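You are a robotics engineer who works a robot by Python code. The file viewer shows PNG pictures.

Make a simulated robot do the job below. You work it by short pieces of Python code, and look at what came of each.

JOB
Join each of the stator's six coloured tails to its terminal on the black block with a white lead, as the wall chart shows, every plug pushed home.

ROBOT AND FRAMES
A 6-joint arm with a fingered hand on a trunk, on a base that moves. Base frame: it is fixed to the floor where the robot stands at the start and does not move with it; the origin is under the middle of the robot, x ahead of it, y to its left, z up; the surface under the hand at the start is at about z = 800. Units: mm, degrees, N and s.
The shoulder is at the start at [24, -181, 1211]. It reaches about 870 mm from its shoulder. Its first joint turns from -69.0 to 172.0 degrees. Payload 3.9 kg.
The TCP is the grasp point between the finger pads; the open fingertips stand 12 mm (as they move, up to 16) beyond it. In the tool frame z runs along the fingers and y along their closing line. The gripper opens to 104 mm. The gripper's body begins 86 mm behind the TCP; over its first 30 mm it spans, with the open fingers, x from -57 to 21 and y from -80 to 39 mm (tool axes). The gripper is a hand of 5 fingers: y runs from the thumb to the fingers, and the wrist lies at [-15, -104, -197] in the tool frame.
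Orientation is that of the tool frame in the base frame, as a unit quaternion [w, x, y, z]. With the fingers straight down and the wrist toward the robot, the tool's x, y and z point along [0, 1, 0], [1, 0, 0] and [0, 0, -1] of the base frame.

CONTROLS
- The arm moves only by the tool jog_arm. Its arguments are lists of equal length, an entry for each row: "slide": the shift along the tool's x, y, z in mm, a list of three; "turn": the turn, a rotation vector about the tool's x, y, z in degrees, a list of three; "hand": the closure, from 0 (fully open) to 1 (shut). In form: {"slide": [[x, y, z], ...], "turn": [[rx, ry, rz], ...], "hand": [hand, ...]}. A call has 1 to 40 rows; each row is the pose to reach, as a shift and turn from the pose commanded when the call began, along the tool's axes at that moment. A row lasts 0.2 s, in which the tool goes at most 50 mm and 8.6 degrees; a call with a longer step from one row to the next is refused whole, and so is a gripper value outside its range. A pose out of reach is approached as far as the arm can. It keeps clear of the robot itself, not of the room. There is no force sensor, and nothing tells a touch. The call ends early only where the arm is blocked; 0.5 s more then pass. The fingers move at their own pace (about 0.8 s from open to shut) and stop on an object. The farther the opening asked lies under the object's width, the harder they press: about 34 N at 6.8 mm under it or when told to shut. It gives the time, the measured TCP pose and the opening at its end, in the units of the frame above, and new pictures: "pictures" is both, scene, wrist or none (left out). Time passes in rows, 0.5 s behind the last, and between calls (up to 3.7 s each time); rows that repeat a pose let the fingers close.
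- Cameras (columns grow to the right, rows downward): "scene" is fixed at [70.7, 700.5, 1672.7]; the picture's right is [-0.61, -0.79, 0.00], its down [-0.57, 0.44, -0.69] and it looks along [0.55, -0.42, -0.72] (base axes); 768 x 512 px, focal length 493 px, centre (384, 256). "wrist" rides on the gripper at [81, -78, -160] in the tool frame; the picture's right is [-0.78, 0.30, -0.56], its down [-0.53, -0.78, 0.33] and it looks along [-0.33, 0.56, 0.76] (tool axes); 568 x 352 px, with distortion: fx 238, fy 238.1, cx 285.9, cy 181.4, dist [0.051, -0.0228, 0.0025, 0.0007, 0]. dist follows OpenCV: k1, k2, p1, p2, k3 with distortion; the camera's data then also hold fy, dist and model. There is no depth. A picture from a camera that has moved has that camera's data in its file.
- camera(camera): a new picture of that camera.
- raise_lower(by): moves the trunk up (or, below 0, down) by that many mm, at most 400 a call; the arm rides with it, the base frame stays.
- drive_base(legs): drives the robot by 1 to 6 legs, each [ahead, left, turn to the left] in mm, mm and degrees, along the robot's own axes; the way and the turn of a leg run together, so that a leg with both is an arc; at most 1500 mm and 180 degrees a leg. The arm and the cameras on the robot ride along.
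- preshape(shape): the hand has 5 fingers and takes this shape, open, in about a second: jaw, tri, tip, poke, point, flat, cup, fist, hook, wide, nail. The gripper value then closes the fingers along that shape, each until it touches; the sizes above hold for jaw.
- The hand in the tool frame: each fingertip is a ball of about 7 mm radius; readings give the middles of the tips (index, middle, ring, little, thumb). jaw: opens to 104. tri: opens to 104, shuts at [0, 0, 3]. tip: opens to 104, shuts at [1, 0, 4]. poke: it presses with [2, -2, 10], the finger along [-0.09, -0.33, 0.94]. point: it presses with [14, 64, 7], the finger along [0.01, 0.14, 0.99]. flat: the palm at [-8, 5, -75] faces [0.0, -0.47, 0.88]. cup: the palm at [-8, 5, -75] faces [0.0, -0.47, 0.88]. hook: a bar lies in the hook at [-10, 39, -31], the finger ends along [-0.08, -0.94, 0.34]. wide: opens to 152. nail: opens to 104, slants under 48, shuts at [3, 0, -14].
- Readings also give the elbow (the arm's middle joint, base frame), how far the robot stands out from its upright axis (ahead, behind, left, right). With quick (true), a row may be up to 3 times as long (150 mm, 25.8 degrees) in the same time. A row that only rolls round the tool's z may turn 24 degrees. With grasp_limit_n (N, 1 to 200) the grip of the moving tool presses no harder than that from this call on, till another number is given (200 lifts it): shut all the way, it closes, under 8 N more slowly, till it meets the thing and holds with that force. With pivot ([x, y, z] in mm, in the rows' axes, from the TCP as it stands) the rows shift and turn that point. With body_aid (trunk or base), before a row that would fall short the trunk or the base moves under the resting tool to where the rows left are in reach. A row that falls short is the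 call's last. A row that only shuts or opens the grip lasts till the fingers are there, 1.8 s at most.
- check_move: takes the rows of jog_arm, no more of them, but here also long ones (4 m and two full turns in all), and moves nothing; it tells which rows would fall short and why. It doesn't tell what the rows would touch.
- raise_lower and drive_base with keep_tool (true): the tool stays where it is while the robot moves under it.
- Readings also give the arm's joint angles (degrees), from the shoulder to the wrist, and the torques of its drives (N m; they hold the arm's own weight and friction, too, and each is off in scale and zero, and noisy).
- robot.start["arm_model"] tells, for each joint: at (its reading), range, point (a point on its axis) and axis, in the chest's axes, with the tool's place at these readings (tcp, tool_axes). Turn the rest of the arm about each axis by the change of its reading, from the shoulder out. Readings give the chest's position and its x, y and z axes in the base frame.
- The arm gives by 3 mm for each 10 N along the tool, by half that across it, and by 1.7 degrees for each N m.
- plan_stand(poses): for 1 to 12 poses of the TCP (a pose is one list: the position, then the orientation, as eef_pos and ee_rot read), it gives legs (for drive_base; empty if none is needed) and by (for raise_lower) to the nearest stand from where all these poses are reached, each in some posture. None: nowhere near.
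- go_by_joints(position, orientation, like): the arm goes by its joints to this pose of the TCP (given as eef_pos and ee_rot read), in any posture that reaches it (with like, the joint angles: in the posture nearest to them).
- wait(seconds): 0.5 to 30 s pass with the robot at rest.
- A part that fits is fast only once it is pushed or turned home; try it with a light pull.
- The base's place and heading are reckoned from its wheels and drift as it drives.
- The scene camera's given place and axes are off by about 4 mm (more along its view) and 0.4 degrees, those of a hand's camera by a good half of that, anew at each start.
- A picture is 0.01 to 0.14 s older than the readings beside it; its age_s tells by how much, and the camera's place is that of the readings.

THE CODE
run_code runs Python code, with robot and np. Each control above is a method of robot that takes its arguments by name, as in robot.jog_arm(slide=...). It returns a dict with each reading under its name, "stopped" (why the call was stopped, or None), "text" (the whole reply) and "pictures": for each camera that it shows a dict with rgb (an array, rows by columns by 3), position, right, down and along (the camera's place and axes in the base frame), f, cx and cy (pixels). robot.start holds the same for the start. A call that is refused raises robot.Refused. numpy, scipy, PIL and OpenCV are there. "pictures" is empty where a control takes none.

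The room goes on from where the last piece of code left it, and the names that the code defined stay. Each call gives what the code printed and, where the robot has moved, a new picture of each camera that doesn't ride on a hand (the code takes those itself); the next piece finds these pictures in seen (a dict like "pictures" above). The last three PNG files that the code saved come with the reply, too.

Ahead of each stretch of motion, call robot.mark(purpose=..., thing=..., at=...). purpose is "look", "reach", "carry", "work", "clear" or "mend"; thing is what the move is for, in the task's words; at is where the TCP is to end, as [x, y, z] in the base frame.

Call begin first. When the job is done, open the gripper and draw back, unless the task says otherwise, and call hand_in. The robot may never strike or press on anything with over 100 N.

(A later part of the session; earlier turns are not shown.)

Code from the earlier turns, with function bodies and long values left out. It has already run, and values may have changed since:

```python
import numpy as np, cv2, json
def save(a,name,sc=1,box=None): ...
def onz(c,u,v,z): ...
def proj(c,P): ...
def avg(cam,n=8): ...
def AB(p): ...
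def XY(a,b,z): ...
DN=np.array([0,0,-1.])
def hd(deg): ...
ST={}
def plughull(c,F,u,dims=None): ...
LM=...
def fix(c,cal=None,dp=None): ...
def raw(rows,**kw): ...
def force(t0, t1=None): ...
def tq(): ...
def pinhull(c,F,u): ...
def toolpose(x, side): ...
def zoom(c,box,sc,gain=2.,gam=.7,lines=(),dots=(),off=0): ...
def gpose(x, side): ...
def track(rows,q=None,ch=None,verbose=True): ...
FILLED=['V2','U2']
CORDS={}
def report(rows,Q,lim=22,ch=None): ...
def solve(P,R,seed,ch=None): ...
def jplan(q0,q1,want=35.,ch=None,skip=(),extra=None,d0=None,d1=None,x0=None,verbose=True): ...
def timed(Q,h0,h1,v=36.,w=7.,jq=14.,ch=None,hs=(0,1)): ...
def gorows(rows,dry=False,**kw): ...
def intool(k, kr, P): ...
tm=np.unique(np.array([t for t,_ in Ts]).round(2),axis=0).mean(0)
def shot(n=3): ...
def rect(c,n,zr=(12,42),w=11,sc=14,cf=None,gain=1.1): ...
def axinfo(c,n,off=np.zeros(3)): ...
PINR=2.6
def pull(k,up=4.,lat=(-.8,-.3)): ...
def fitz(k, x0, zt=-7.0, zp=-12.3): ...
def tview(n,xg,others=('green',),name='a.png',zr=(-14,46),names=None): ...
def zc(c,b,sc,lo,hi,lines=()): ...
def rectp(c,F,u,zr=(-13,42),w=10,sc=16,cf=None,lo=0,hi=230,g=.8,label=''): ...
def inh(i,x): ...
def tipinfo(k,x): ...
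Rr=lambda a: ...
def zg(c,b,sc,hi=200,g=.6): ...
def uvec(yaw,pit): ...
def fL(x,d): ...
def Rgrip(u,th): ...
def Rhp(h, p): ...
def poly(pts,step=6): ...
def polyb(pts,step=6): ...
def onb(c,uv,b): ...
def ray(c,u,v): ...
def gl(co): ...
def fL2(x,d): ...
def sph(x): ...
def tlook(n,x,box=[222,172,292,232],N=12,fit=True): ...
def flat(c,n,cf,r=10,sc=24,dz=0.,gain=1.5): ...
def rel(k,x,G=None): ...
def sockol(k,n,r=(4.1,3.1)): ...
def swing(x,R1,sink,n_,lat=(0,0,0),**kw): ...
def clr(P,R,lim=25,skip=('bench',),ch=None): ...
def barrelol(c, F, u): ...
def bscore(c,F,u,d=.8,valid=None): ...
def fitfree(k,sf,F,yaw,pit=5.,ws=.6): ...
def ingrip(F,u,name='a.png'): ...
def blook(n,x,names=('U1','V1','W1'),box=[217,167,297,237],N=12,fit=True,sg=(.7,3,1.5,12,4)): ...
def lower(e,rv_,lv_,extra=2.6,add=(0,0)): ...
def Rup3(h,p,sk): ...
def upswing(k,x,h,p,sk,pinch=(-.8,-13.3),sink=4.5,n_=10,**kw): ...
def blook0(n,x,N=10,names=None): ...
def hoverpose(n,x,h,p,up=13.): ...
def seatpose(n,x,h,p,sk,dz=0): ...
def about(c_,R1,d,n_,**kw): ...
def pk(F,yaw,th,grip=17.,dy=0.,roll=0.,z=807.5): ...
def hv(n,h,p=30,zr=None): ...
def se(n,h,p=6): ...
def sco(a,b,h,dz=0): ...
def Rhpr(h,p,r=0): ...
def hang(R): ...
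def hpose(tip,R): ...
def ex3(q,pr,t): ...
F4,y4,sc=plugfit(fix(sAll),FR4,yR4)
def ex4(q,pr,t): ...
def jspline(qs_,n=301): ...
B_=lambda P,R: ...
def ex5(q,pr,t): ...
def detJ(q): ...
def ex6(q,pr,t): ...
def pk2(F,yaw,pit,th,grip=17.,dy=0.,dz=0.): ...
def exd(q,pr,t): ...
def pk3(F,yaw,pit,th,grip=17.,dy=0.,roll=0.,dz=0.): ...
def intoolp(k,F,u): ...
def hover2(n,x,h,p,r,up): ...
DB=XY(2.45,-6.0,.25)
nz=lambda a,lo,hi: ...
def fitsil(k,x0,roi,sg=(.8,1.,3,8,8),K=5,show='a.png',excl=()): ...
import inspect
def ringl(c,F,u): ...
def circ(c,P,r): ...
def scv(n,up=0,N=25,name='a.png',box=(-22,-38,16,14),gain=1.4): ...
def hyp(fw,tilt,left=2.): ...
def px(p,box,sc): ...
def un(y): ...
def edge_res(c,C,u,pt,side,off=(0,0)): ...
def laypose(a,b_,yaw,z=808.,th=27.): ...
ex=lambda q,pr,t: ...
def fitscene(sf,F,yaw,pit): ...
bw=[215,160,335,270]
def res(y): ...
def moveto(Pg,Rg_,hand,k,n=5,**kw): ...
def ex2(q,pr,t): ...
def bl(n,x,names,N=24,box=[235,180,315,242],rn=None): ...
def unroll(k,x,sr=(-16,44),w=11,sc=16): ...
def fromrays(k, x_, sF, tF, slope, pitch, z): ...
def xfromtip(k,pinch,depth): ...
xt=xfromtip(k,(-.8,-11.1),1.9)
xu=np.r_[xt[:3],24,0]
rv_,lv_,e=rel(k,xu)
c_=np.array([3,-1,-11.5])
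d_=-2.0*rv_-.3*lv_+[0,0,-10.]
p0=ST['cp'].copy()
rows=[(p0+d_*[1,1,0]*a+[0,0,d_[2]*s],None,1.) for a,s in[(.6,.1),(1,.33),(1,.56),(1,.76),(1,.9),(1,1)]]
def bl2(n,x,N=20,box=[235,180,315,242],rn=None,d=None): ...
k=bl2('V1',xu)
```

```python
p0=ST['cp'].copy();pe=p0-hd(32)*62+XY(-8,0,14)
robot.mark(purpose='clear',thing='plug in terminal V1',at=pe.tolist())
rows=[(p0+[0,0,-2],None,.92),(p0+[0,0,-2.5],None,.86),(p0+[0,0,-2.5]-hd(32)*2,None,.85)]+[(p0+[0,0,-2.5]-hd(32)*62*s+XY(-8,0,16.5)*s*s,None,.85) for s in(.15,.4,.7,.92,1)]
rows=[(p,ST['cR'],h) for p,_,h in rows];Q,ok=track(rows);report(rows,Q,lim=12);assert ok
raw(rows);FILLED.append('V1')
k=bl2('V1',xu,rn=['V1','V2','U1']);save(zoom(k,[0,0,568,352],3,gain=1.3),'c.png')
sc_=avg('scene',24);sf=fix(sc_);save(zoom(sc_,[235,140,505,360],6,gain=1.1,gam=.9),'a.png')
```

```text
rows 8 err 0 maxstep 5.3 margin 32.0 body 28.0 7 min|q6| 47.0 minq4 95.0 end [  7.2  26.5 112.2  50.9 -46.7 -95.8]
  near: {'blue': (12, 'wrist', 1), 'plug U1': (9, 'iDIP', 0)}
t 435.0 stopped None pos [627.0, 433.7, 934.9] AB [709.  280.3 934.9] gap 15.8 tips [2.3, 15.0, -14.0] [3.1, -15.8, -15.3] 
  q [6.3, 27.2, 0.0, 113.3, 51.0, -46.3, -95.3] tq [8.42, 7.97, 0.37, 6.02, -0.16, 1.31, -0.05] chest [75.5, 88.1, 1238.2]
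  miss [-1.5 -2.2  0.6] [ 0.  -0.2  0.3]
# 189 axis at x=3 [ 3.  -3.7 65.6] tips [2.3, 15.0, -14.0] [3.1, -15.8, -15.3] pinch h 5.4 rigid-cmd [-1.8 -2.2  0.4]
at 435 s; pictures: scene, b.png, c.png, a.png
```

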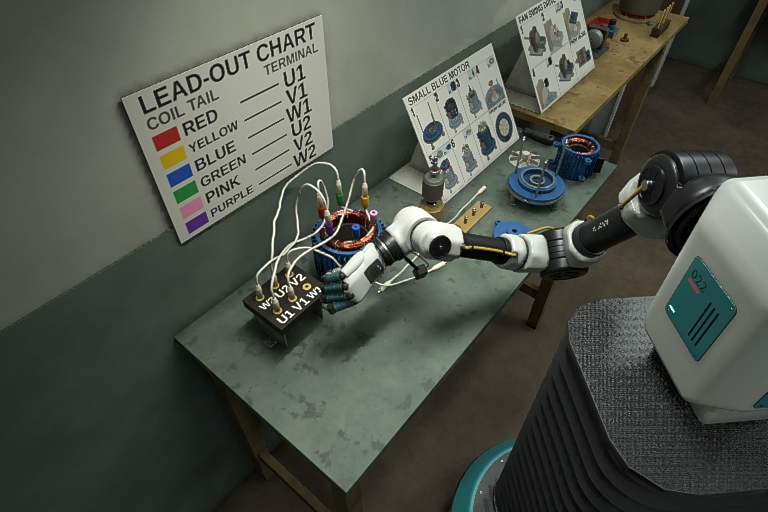

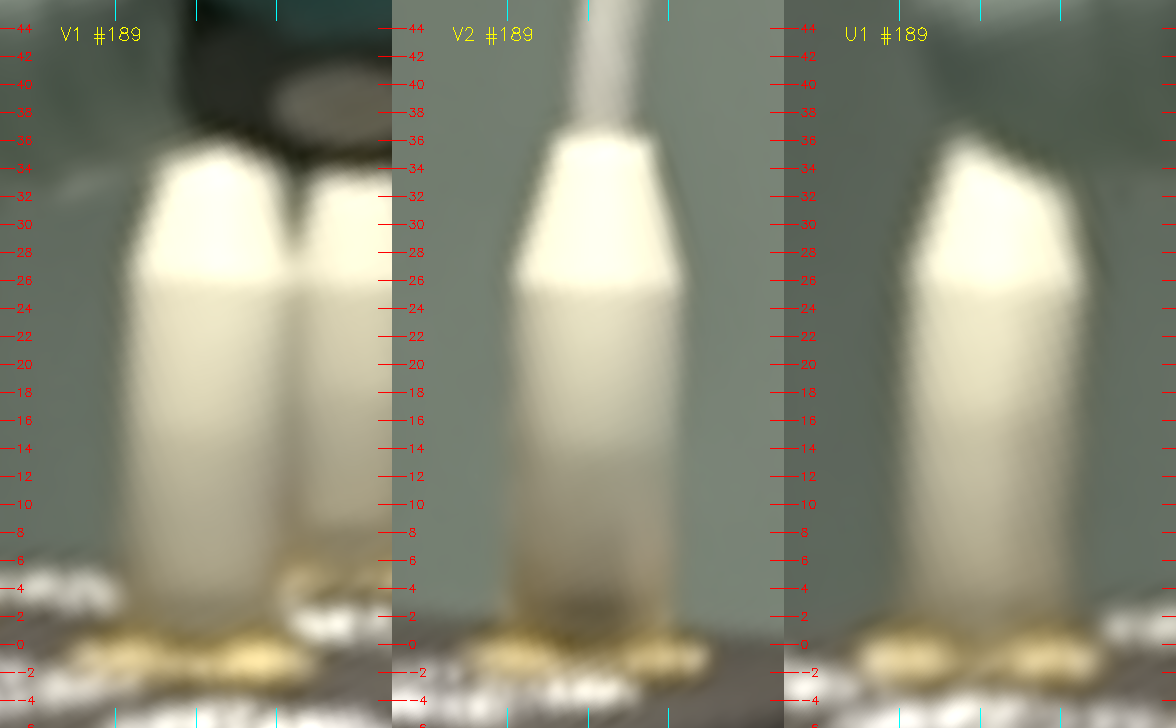

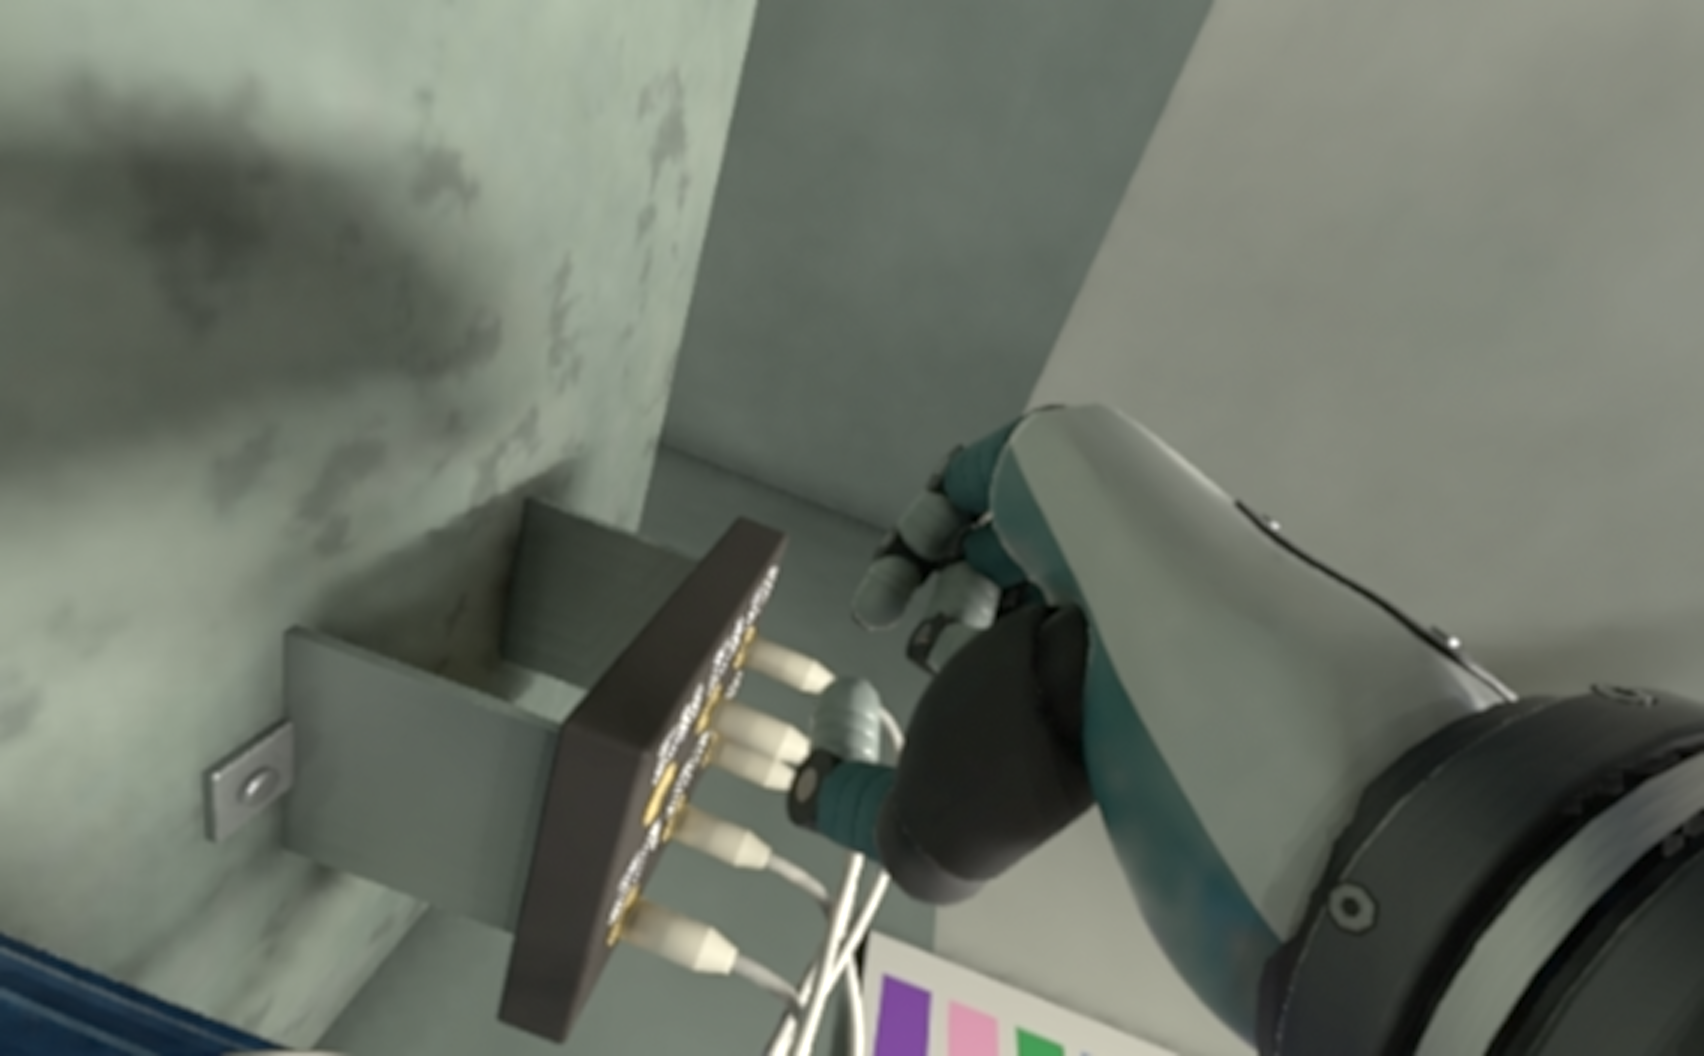

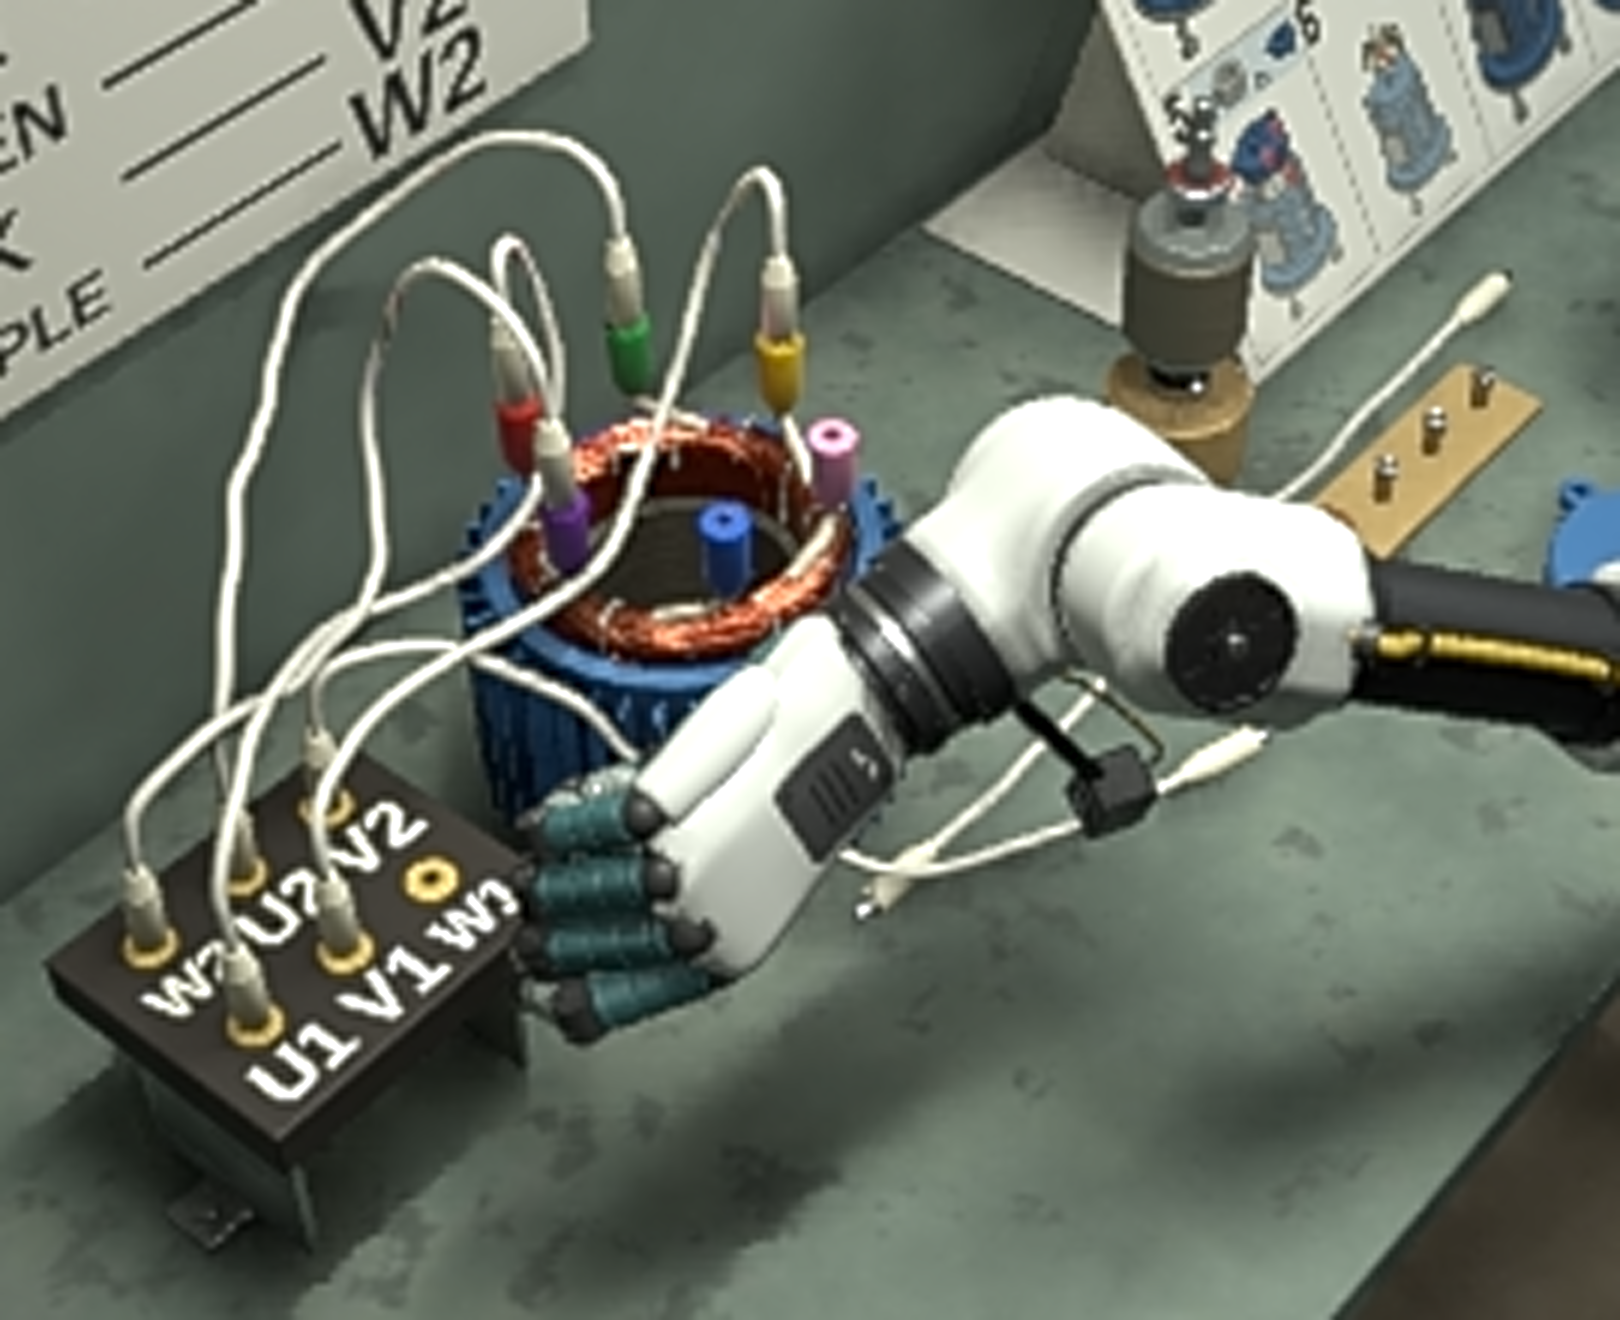

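```python
print(AB(F4),y4)
F4n,u4,y4n,p4n=fitscene(sf,F4,y4,3.)
uv=proj(sf,F4)[0];b=[int(uv[0])-30,int(uv[1])-14,int(uv[0])+14,int(uv[1])+20]
save(np.hstack([zoom(sc_,b,16,gain=1.,lines=[plughull(sf,F4,hd(y4))]),zoom(sc_,b,16,gain=1.,lines=[plughull(sf,F4n,u4)])]),'a.png')
for th in(-10,0,10,20):
  for dy in(-20,-10,0):
    o=[]
    for roll in(-15,0,15):
        P,R=pk(F4,y4,th,17,dy,roll,806);c=clr(P,R,lim=15,skip=('bench','cord V2'));o.append((roll,c[0],c[1]))
    print(th,dy,o)
```

```text
[628.4 -43.5 808. ] -105.71260117104362
[ 627.9  -46.   808.  -100.8    7.9] 130.7
-10 -20 [(-15, -99, None), (0, 38, {}), (15, 37, {})]
-10 -10 [(-15, 8, {'rotor': (-15, 'wrist')}), (0, 26, {}), (15, 38, {})]
-10 0 [(-15, -1, {'rotor': (-18, 'cam')}), (0, 16, {}), (15, 35, {})]
0 -20 [(-15, 7, {'rotor': (-10, 'wrist')}), (0, 21, {}), (15, 29, {})]
0 -10 [(-15, -1, {'rotor': (-7, 'cam')}), (0, 12, {}), (15, 22, {})]
0 0 [(-15, -9, {'yellow': (6, 'W'), 'plug yellow': (8, 'W'), 'rotor': (-18, 'cam')}), (0, 3, {}), (15, 16, {})]
10 -20 [(-15, -3, {'rotor': (3, 'cam')}), (0, 6, {}), (15, 11, {})]
10 -10 [(-15, -11, {'stator': (8, 'W'), 'yellow': (-3, 'W'), 'plug yellow': (-1, 'W'), 'rotor': (-4, 'cam')}), (0, 0, {}), (15, 6, {})]
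10 0 [(-15, -17, {'stator': (-13, 'W'), 'yellow': (-25, 'W'), 'pink': (-6, 'W'), 'plug yellow': (-22, 'W'), 'rotor': (1, 'cam')}), (0, -7, {'stator': (12, 'flange2'), 'yellow': (12, 'wrist'), 'pink': (2, 'W'), 'plug yellow': (15, 'wrist')}), (15, 1, {})]
20 -20 [(-15, -12, {'stator': (-4, 'W'), 'yellow': (-11, 'W'), 'plug yellow': (-8, 'W'), 'rotor': (5, 'cam')}), (0, -5, {'stator': (11, 'flange2'), 'yellow': (10, 'W'), 'pink': (1, 'W'), 'plug yellow': (9, 'W')}), (15, -1, {'stator': (14, 'flange2'), 'pink': (15, 'wrist')})]
20 -10 [(-15, -17, {'stator': (-27, 'W'), 'yellow': (-39, 'W'), 'pink': (-3, 'W'), 'plug yellow': (-31, 'W'), 'rotor': (12, 'cam')}), (0, -11, {'stator': (-3, 'wrist'), 'yellow': (-2, 'wrist'), 'pink': (-20, 'W'), 'plug yellow': (2, 'wrist')}), (15, -6, {'stator': (10, 'flange2'), 'pink': (2, 'wrist')})]
20 0 [(-15, -21, {'stator': (-37, 'wrist'), 'green': (14, 'W'), 'yellow': (-30, 'W'), 'pink': (-28, 'W'), 'plug yellow': (-20, 'W')}), (0, -16, {'stator': (-18, 'wrist'), 'yellow': (-13, 'wrist'), 'pink': (-30, 'W'), 'blue': (11, 'W'), 'plug yellow': (-8, 'wrist')}), (15, -9, {'stator': (9, 'wrist'), 'pink': (-5, 'wrist')})]
at 435 s; pictures: a.png
```

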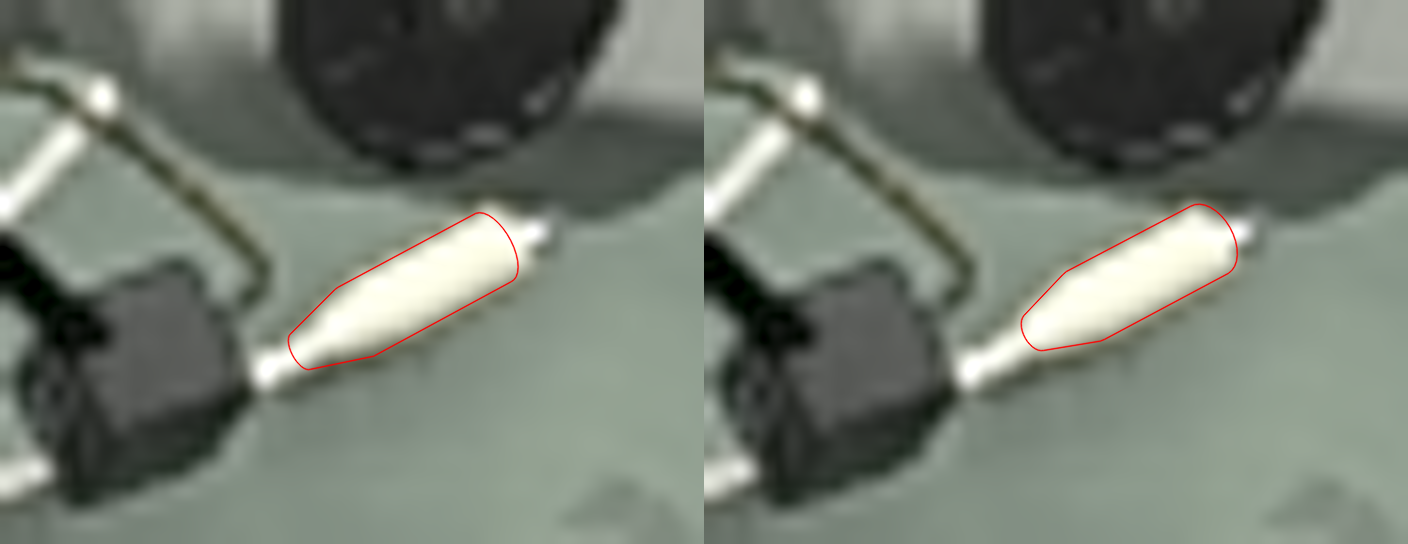

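```python
def onplane(c,uv,A,B):
    P1,P2=onz(c,uv[0],uv[1],800),onz(c,uv[0],uv[1],1100);a1,a2=AB(P1),AB(P2);n=np.array([-(B[1]-A[1]),B[0]-A[0],0.]);t=((np.r_[A,0]-a1)@n)/((a2-a1)@n);return a1+t*(a2-a1)
pts=[onplane(sf,px(p,[235,140],6)-[.5,0],(763,302),(792,46)) for p in[(335,880),(322,820),(335,770),(380,710),(450,660),(540,600),(610,550),(645,470),(680,350),(715,230),(755,175),(780,210),(778,260)]]
print(np.round(pts).tolist());CORDS['L6']=polyb(pts)
print(CORDS['V2'][::8].round().tolist())
x_=np.array([-1,-13,18,6,0.])
for h in(-45,-35,-25):
  for p in(28,35):
    for r in(0,-10):
        R=Rhpr(h,p,r);P=LM['pink']+[0,0,PINR]-R@sph(x_);cam=P+R@tm;v_=LM['pink']-cam;u=R@toolpose(gpose(x_,1),1)[1]
        print(h,p,r,'slope',round(-v_[2]/np.hypot(*v_[:2]),2),'tilt',round(np.degrees(np.arccos(-u[2]))),clr(P,R,lim=14,skip=('bench','pink')))
  for p in(10,22):
    P,R=seatpose('pink',np.r_[x_[:3],p,0],h,p,0,dz=-3);print('  seat',h,p,clr(P,R,lim=14,skip=('bench','pink')))
```

```text
[[763.0, 302.0, 936.0], [763.0, 302.0, 966.0], [764.0, 293.0, 981.0], [767.0, 270.0, 988.0], [770.0, 236.0, 981.0], [776.0, 190.0, 971.0], [780.0, 151.0, 963.0], [783.0, 129.0, 984.0], [785.0, 105.0, 1021.0], [788.0, 82.0, 1057.0], [791.0, 58.0, 1065.0], [792.0, 44.0, 1041.0], [792.0, 46.0, 1021.0]]
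[[815.0, 262.0, 938.0], [803.0, 239.0, 974.0], [781.0, 200.0, 969.0], [759.0, 164.0, 946.0], [738.0, 130.0, 919.0], [721.0, 98.0, 888.0], [703.0, 66.0, 856.0], [686.0, 31.0, 830.0], [662.0, -5.0, 811.0]]
-45 28 0 slope 0.15 tilt 22 (29, {'cord L6': (6, 'imid')})
-45 28 -10 slope 0.22 tilt 24 (29, {'cord L6': (5, 'imid')})
-45 35 0 slope 0.26 tilt 29 (27, {'cord L6': (3, 'cPIP')})
-45 35 -10 slope 0.34 tilt 30 (27, {'cord L6': (0, 'cPIP')})
  seat -45 10 (24, {'blue': (10, 'iprox'), 'cord L6': (12, 'imid')})
  seat -45 22 (29, {'cord L6': (12, 'imid')})
-35 28 0 slope 0.15 tilt 22 (24, {'cord L6': (11, 'imid')})
-35 28 -10 slope 0.22 tilt 24 (24, {'cord L6': (11, 'iDIP')})
-35 35 0 slope 0.26 tilt 29 (22, {'cord L6': (7, 'cPIP')})
-35 35 -10 slope 0.34 tilt 30 (23, {'cord L6': (7, 'cPIP')})
  seat -35 10 (29, {'blue': (8, 'iPIP')})
  seat -35 22 (26, {'blue': (14, 'iPIP')})
-25 28 0 slope 0.15 tilt 22 (20, {'cord L6': (13, 'iDIP')})
-25 28 -10 slope 0.22 tilt 24 (20, {'cord L6': (14, 'iDIP')})
-25 35 0 slope 0.26 tilt 29 (20, {'cord L6': (12, 'cPIP')})
-25 35 -10 slope 0.34 tilt 30 (20, {'cord L6': (12, 'iDIP')})
  seat -25 10 (27, {'blue': (8, 'iPIP')})
  seat -25 22 (22, {'blue': (13, 'imid')})
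at 435 s; pictures: none, as the robot has not moved
```

```python
F4=XY(628,-45.5,808);y4=-102.5
for th in(0,4,8):
  for dy in(-22,-17,-12):
    P,R=pk(F4-DB,y4,th,17,dy,0,806);print(th,dy,clr(P,R,lim=30,skip=('bench','cord V2')),B_(P,R))
Pp,Rp=hover2('pink',x_,-28,34,-8,15);print(B_(Pp,Rp))
print(robot.start['arm_model'] if False else [j['range'] for j in robot.start['arm_model']['joints']] if 'joints' in robot.start['arm_model'] else list(robot.start['arm_model']))
```

```text
0 -22 (20, {}) [  -1.    57.9   89.4   93.8  -94.3 -101.4]
0 -17 (15, {}) [   1.4   55.7   88.6   91.   -99.1 -104.9]
0 -12 (11, {}) [   3.5   53.6   87.9   88.1 -103.7 -108.6]
4 -22 (14, {}) [   2.8   54.5   87.3   89.8 -100.5  -99. ]
4 -17 (10, {}) [   4.9   52.4   86.6   86.9 -105.  -102.6]
4 -12 (5, {}) [   6.8   50.4   86.1   83.8 -109.1 -106.4]
8 -22 (8, {}) [   6.5   51.3   84.8   85.9 -106.4  -97. ]
8 -17 (4, {'pink': (30, 'W')}) [   8.3   49.3   84.3   82.7 -110.4 -100.8]
8 -12 (0, {'stator': (24, 'flange2'), 'pink': (22, 'W')}) [   9.9   47.4   83.9   79.5 -114.2 -104.8]
[  2.4  47.3 124.1   6.2 -75.1 -22.2]
['at', 'range', 'point', 'axis', 'slides', 'tcp', 'tool_axes']
at 435 s; pictures: none, as the robot has not moved
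```

```python
TASK={'R4':[[pk(F4,y4,2,17,-8,0,806)]],
'pink':[[hover2('pink',x_,h,34,-8,5),seatpose('pink',np.r_[x_[:3],20,0],h,20,0)] for h in(-25,-35)],
'W1':[[hover2('W1',x_,h,31,-12,5),seatpose('W1',np.r_[x_[:3],24,0],h,24,0)] for h in(22,28)],
'blue':[[hover2('blue',x_,h,34,-8,5),seatpose('blue',np.r_[x_[:3],20,0],h,20,0)] for h in(-30,-42)],
'L5':[[pk(XY(630,60,808),yw,10,17,0,0,806)] for yw in(110,)]}
print('now',sco(108,85,44))
for dz in(-80,-40,40,80):print('dz',dz,sco(108,85,44,dz))
for a,b_,h in((108,85,55),(108,40,44),(108,130,44),(150,85,44),(70,85,44),(150,130,50),(108,85,33)):print(a,b_,h,sco(a,b_,h))
```

```text
now {'R4': 5, 'pink': 23, 'W1': 34, 'blue': 22, 'L5': 26}
dz -80 {'R4': 7, 'pink': 18, 'W1': 36, 'blue': 21, 'L5': -99}
dz -40 {'R4': 6, 'pink': 20, 'W1': 38, 'blue': 25, 'L5': -99}
dz 40 {'R4': 5, 'pink': 26, 'W1': 31, 'blue': 19, 'L5': 32}
dz 80 {'R4': 6, 'pink': 28, 'W1': 28, 'blue': 17, 'L5': 35}
108 85 55 {'R4': -99, 'pink': -99, 'W1': 15, 'blue': 23, 'L5': -99}
108 40 44 {'R4': 0, 'pink': 24, 'W1': 38, 'blue': 13, 'L5': 27}
108 130 44 {'R4': 10, 'pink': -99, 'W1': 29, 'blue': 25, 'L5': -99}
150 85 44 {'R4': 13, 'pink': 15, 'W1': 35, 'blue': 10, 'L5': 20}
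70 85 44 {'R4': 0, 'pink': 30, 'W1': 35, 'blue': 30, 'L5': 32}
150 130 50 {'R4': -99, 'pink': -99, 'W1': 16, 'blue': 14, 'L5': -99}
108 85 33 {'R4': -10, 'pink': 17, 'W1': 30, 'blue': 1, 'L5': 30}
at 435 s; pictures: none, as the robot has not moved
```

```python
Pg,Rg_=pk(F4-DB,y4,-2,17,-10,0,806);Ph=Pg+[0,0,24]
q0=solve(ST['cp'],ST['cR'],ST['q']);q1=B_(Ph,Rg_);print(q0,q1,clr(Ph,Rg_,lim=40))
CORDS['V2']=polyb([(815,262,938),(808,250,972),(790,228,972),(765,205,945),(735,185,905),(705,160,865),(680,125,830),(660,80,810),(645,30,806),(636,-8,809)])
ims=zoom(sc_,[270,230,470,310],8,gain=1.1,lines=[proj(sf,np.array([XY(*p) for p in CORDS['V2']]))]);save(ims,'a.png')
Qb=jplan(q0,q1,want=35,extra=ex,d0=-hd(20),d1=DN)
rows=timed(Qb,.85,.8,v=36,w=7.,jq=13)
Q=gorows(rows,dry=True);print([AB(p).round(0).tolist() for p,R,_ in rows[::2]])
```

```text
[  7.3  26.4 112.1  50.9 -46.8 -95.8] [   1.4   58.6   91.7   93.8 -101.5 -108.7] (13, {'cord V2': (17, 'ttip')})
via [  2.   3.  17.   5.  -8.   0.  -9.  19.  16.   5. -17.   4.] cost 8.5
rows 15 err 0 maxstep 6.8 margin 13.0 body 28.6 0 min|q6| 48.0 minq4 92.0 end [   1.4   58.6   91.7   93.8 -101.5 -108.7]
  near: {'bench': (20, 'itip', 14), 'cord V2': (22, 'itip', 14)}
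every row is in reach
fingertips at the last pose, as now bent (base frame): [[602.0, 121.0, 831.0], [623.0, 127.0, 865.0], [628.0, 143.0, 874.0], [631.0, 154.0, 880.0], [633.0, 116.0, 832.0]]
[[708.0, 281.0, 935.0], [685.0, 265.0, 927.0], [663.0, 228.0, 903.0], [647.0, 176.0, 878.0], [637.0, 114.0, 856.0], [631.0, 45.0, 842.0], [631.0, -16.0, 827.0], [631.0, -20.0, 816.0]]
at 435 s; pictures: scene, a.png
```

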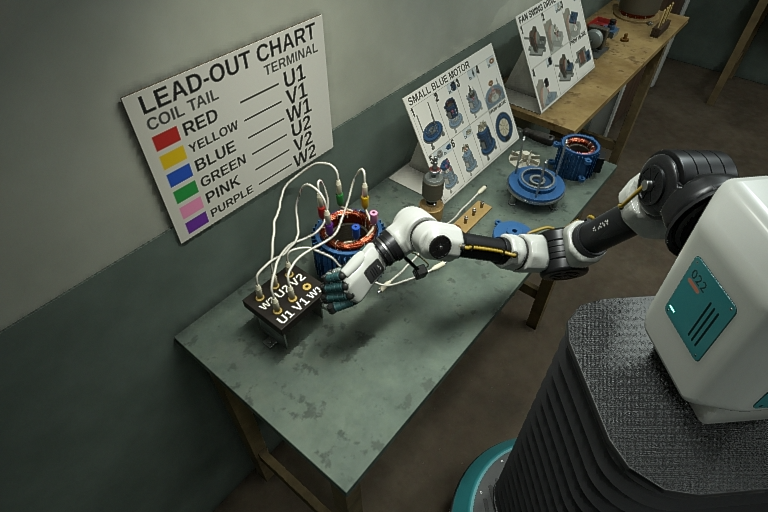

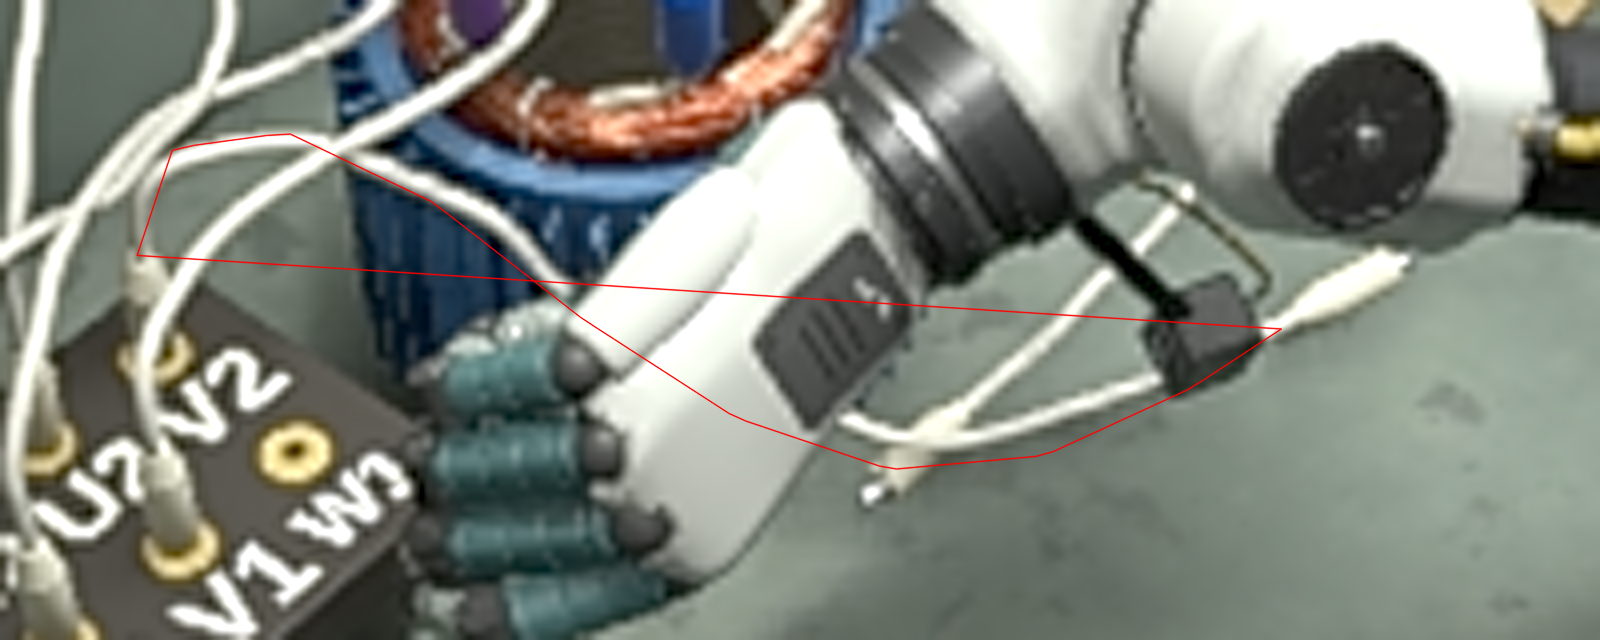

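```python
robot.mark(purpose='reach',thing='free plug of the V2 lead',at=Pg.tolist());sf4=sf
gorows(rows)
k=shot(16);kf=fix(k)
F_,u_=F4-DB,uvec(y4,5)
save(np.hstack([zoom(k,bw,7,gain=1.1),zoom(k,bw,7,gain=1.1,lines=[plughull(kf,F_,u_),pinhull(kf,F_,u_)])]),'a.png')
```

```text
rows 15 err 0 maxstep 6.8 margin 13.0 body 28.6 0 min|q6| 48.0 minq4 92.0 end [   1.4   58.6   91.7   93.8 -101.5 -108.7]
  near: {'bench': (20, 'itip', 14), 'cord V2': (22, 'itip', 14)}
t 438.3 stopped None pos [616.9, 121.3, 817.8] AB [628.3 -21.7 817.8] gap 19.7 tips [2.6, 16.8, -14.9] [3.4, -18.1, -15.1] 
  q [-0.8, 60.7, 0.0, 93.4, 95.7, -99.4, -108.5] tq [5.56, 14.32, 0.49, 3.0, 0.17, 0.05, -0.04] chest [77.3, 87.6, 1239.2]
  miss [-1.7 -2.3  1.7] [ 0.1 -0.1  0.1]
at 438 s; pictures: scene, a.png
```

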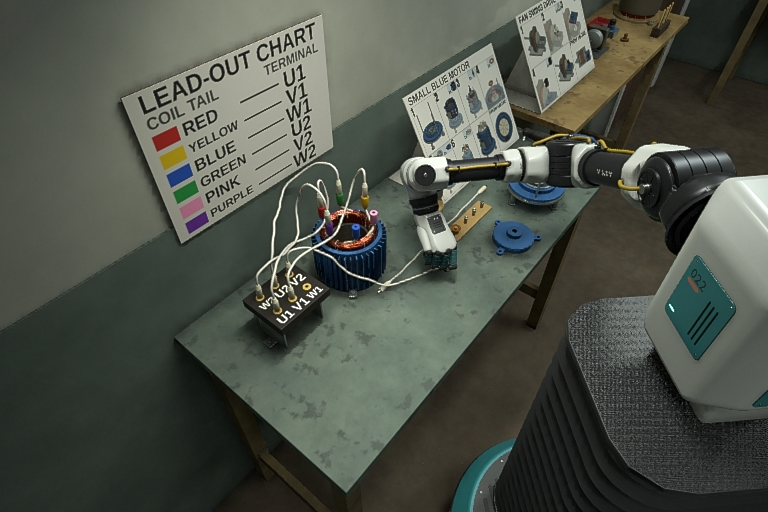

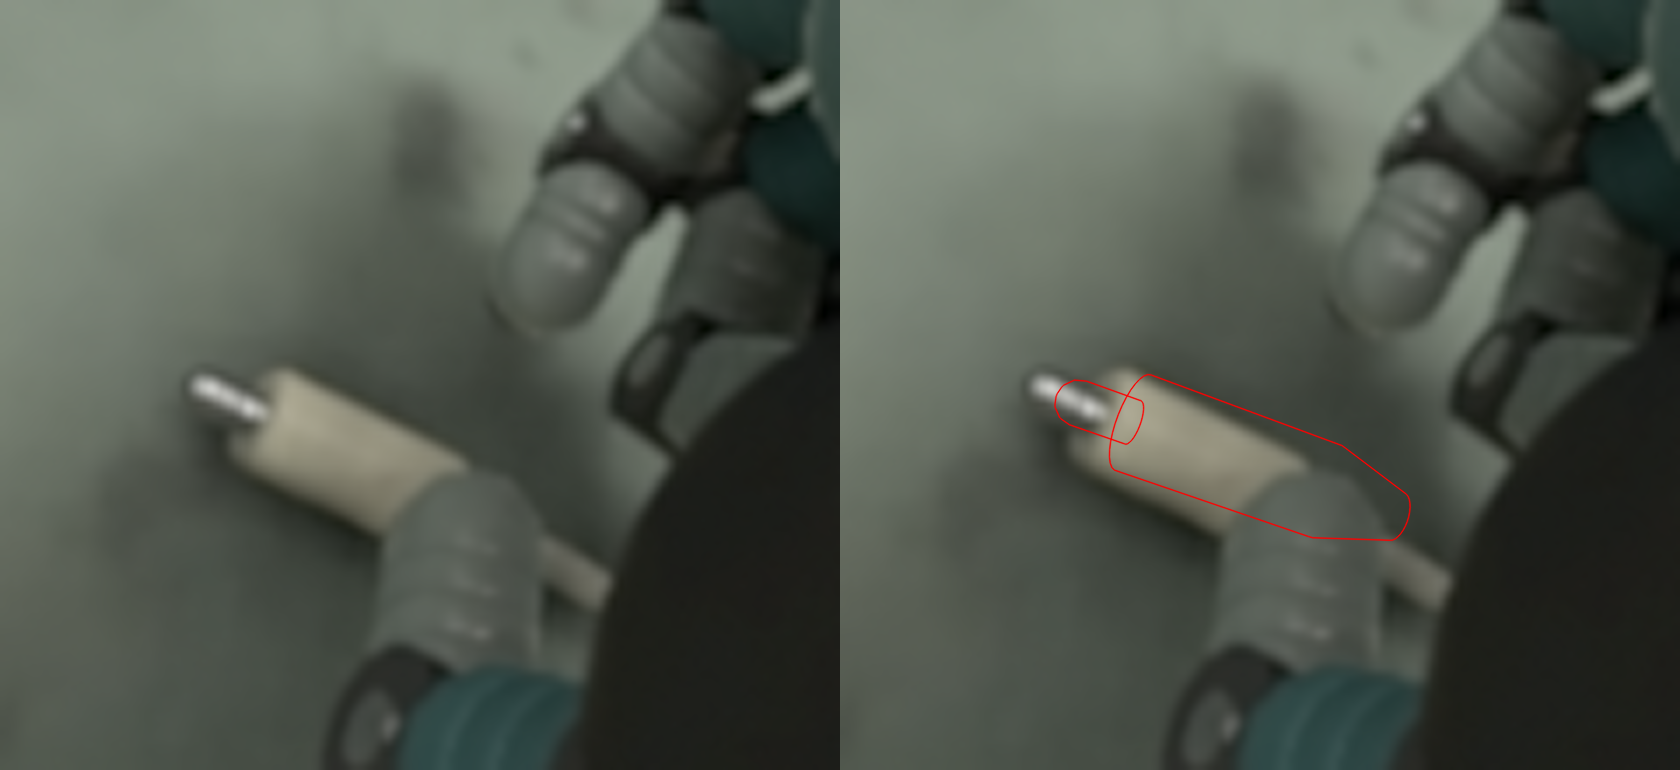

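```python
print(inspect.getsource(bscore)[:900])
sfs=fix(sc_,dp=np.r_[-DB,0,0,0])
Fa,ua,ya,pa=fitfree(k,sfs,F4-DB+hd(y4)*4,-110,2.)
Fb,ub,yb,pb=fitfree(k,None,Fa,ya,1.)
save(np.hstack([zoom(k,bw,7,gain=1.1,lines=[plughull(kf,F_,u_),pinhull(kf,F_,u_)]) for F_,u_ in((Fa,ua),(Fb,ub))]),'a.png')
save(np.hstack([zoom(sc_,b,16,gain=.9,lines=[plughull(sfs,F_,u_)]) for F_,u_ in((Fa,ua),(Fb,ub))]),'b.png')
```

```text
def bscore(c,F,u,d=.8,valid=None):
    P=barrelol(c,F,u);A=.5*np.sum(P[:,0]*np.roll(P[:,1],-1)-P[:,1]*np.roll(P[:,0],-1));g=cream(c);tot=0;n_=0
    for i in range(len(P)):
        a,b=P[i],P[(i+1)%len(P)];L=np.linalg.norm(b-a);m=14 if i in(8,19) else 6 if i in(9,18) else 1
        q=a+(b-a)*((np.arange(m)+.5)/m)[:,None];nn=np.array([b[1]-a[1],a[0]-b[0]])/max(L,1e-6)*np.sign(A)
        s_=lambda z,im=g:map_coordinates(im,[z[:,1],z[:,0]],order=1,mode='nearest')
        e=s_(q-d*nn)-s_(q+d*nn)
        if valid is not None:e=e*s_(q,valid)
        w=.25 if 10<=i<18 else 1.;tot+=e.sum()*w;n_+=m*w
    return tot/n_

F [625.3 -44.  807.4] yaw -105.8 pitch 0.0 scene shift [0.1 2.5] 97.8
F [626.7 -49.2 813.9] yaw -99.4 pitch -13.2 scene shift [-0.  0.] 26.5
at 438 s; pictures: a.png, b.png
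```

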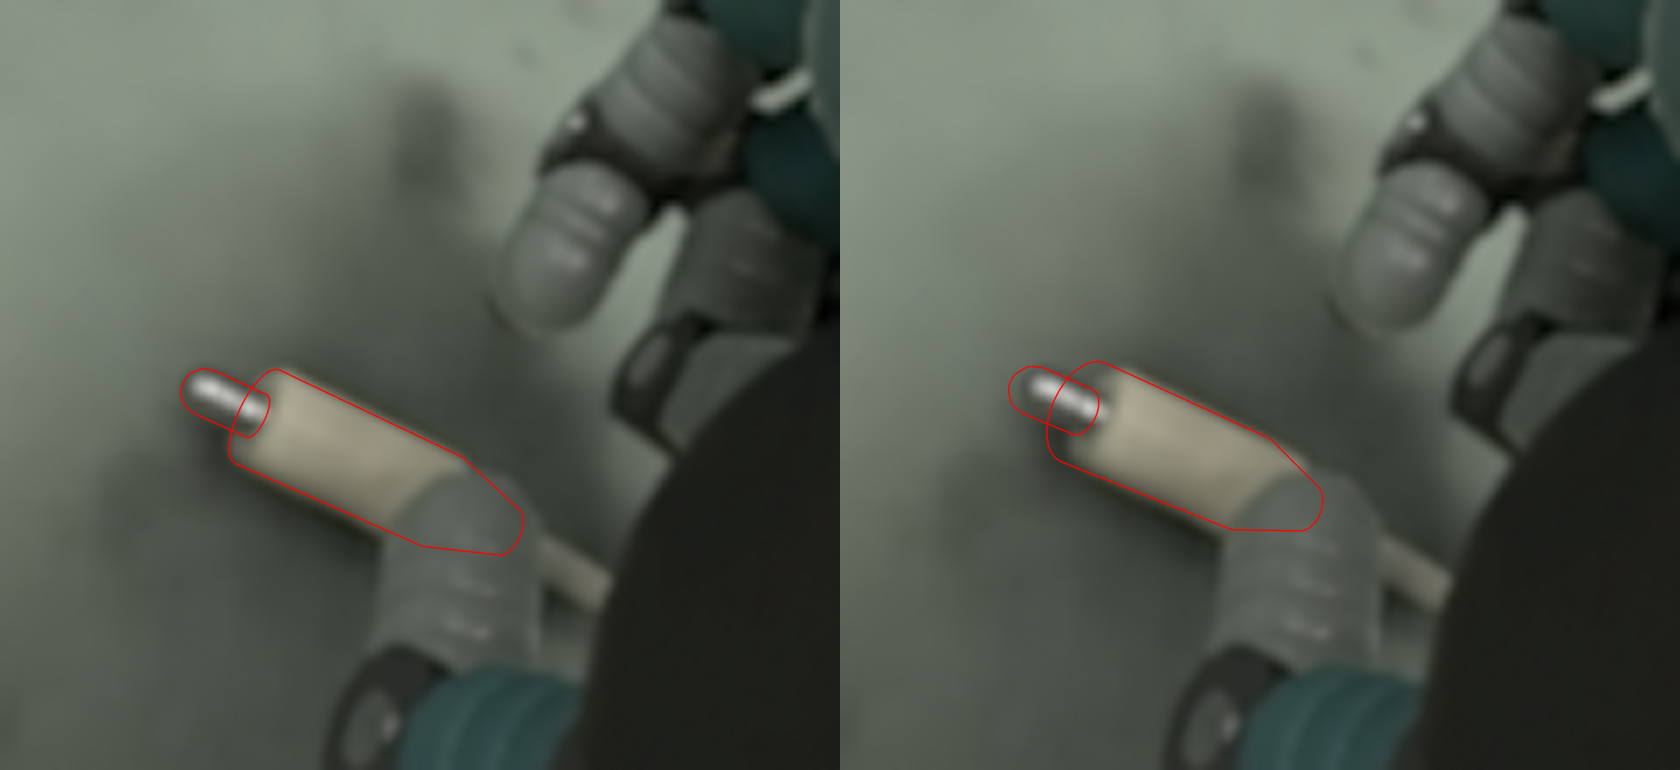

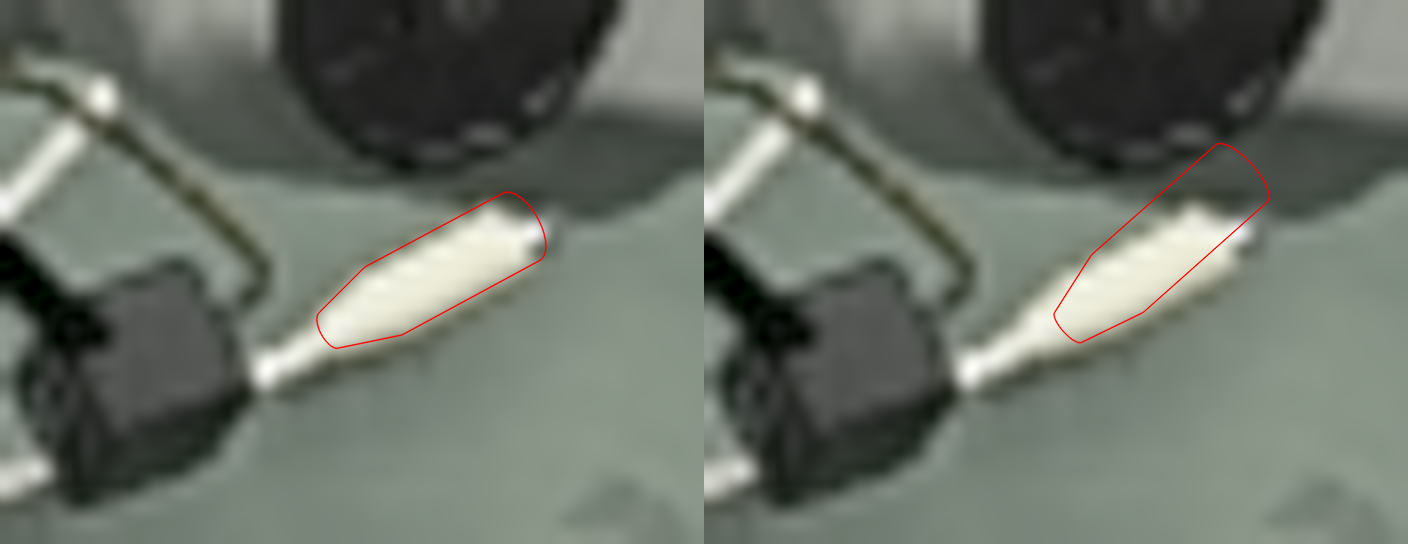

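```python
Pg,Rg_=pk(Fa,ya,1,18,-9,0,805.5);print(clr(Pg,Rg_,lim=20,skip=('cord V2',)))
moveto(Pg,Rg_,.8,k,n=5)
k=ingrip(Fa,ua)
```

```text
(10, {'bench': (-5, 'itip')})
rows 5 err 0 maxstep 3.7 margin 10.0 body 50.8 4 min|q6| 103.0 minq4 86.0 end [   4.9   52.1   86.4   86.4 -105.4 -108.2]
  near: {'bench': (-6, 'itip', 4), 'cord V2': (3, 'cDIP', 4)}
t 439.5 stopped None pos [619.9, 121.8, 791.6] AB [631.4 -21.9 791.6] gap 19.8 tips [2.6, 16.8, -14.9] [3.4, -18.1, -15.1] 
  q [3.7, 53.6, 0.0, 87.9, 88.0, -104.6, -107.5] tq [6.02, 13.52, 0.65, 3.12, -0.19, 0.21, -0.14] chest [76.4, 87.1, 1239.2]
  miss [-0.9 -1.1  2.1] [0.1 0.1 0. ]
F [-1.3 -0.1  1.4]
axis at x=3 [  3.   -0.3 -15.3] grip 20.1 pitch 1.0 skew -9.1
at 440 s; pictures: scene, a.png
```

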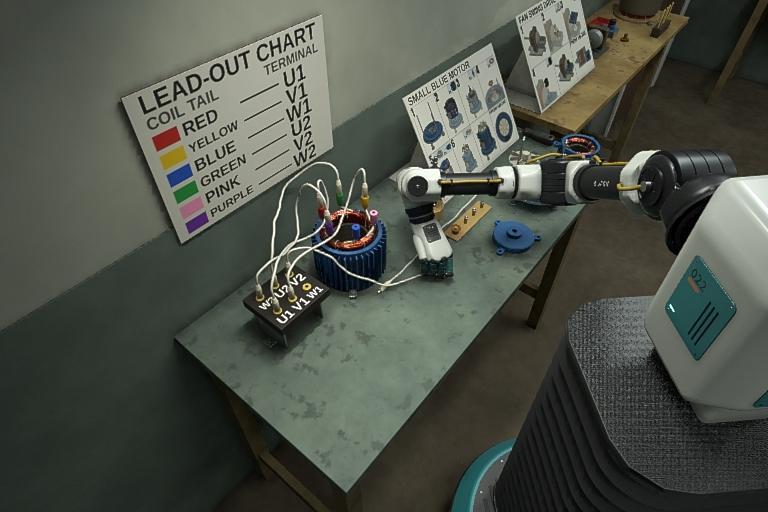

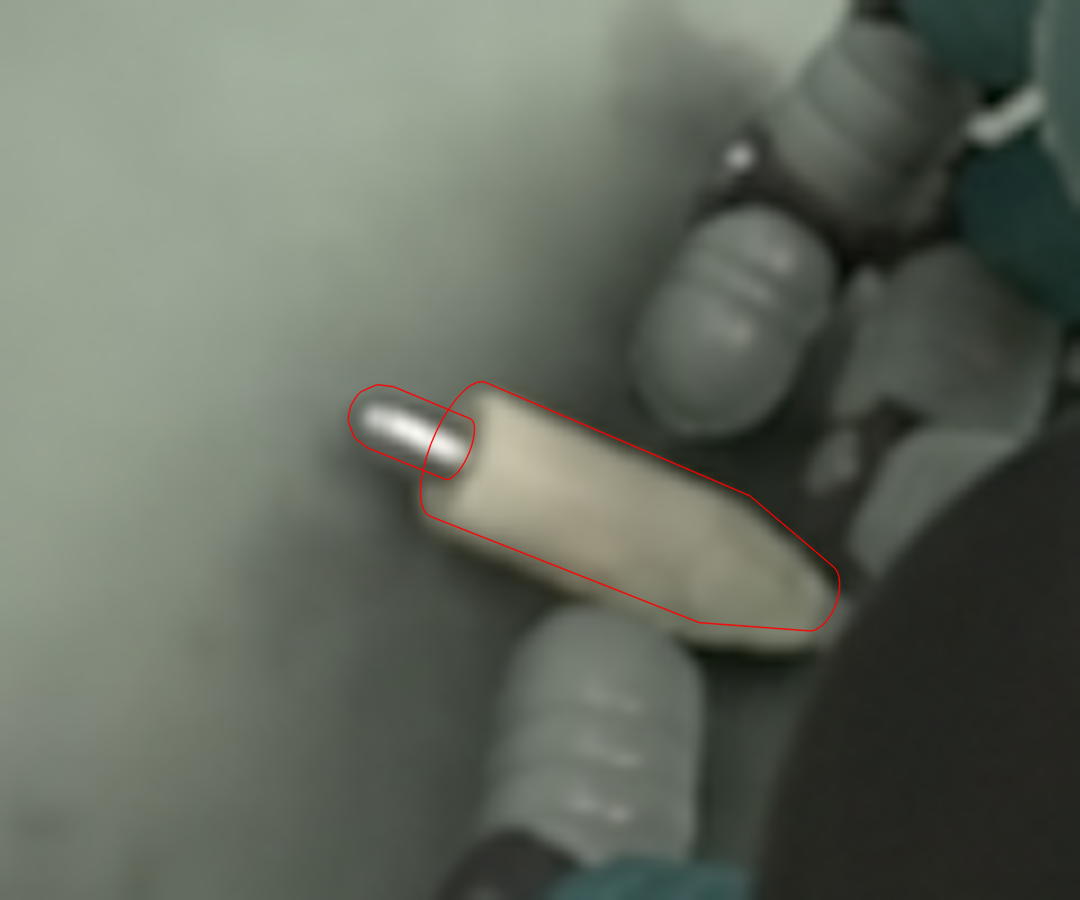

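```python
k_open=k
raw([(ST['cp'],None,1.)],grasp_limit_n=5)
k=ingrip(Fa,ua,'b.png');k_pick=k
```

```text
t 440.3 stopped None pos [618.4, 122.0, 794.2] AB [630.  -21.3 794.2] gap 9.9 tips [3.8, 11.2, -12.6] [3.4, -12.9, -15.4] 
  q [3.6, 53.7, 0.0, 88.0, 88.2, -104.5, -107.4] tq [5.19, 13.57, 0.46, 2.15, -0.67, -0.08, -0.12] chest [75.2, 87.3, 1239.5]
  miss [-2.4 -0.9  4.7] [0.1 0.1 0. ]
axis at x=3 [  3.   -2.1 -13.3] grip 19.4 pitch 1.0 skew -9.0
at 440 s; pictures: scene, b.png
```

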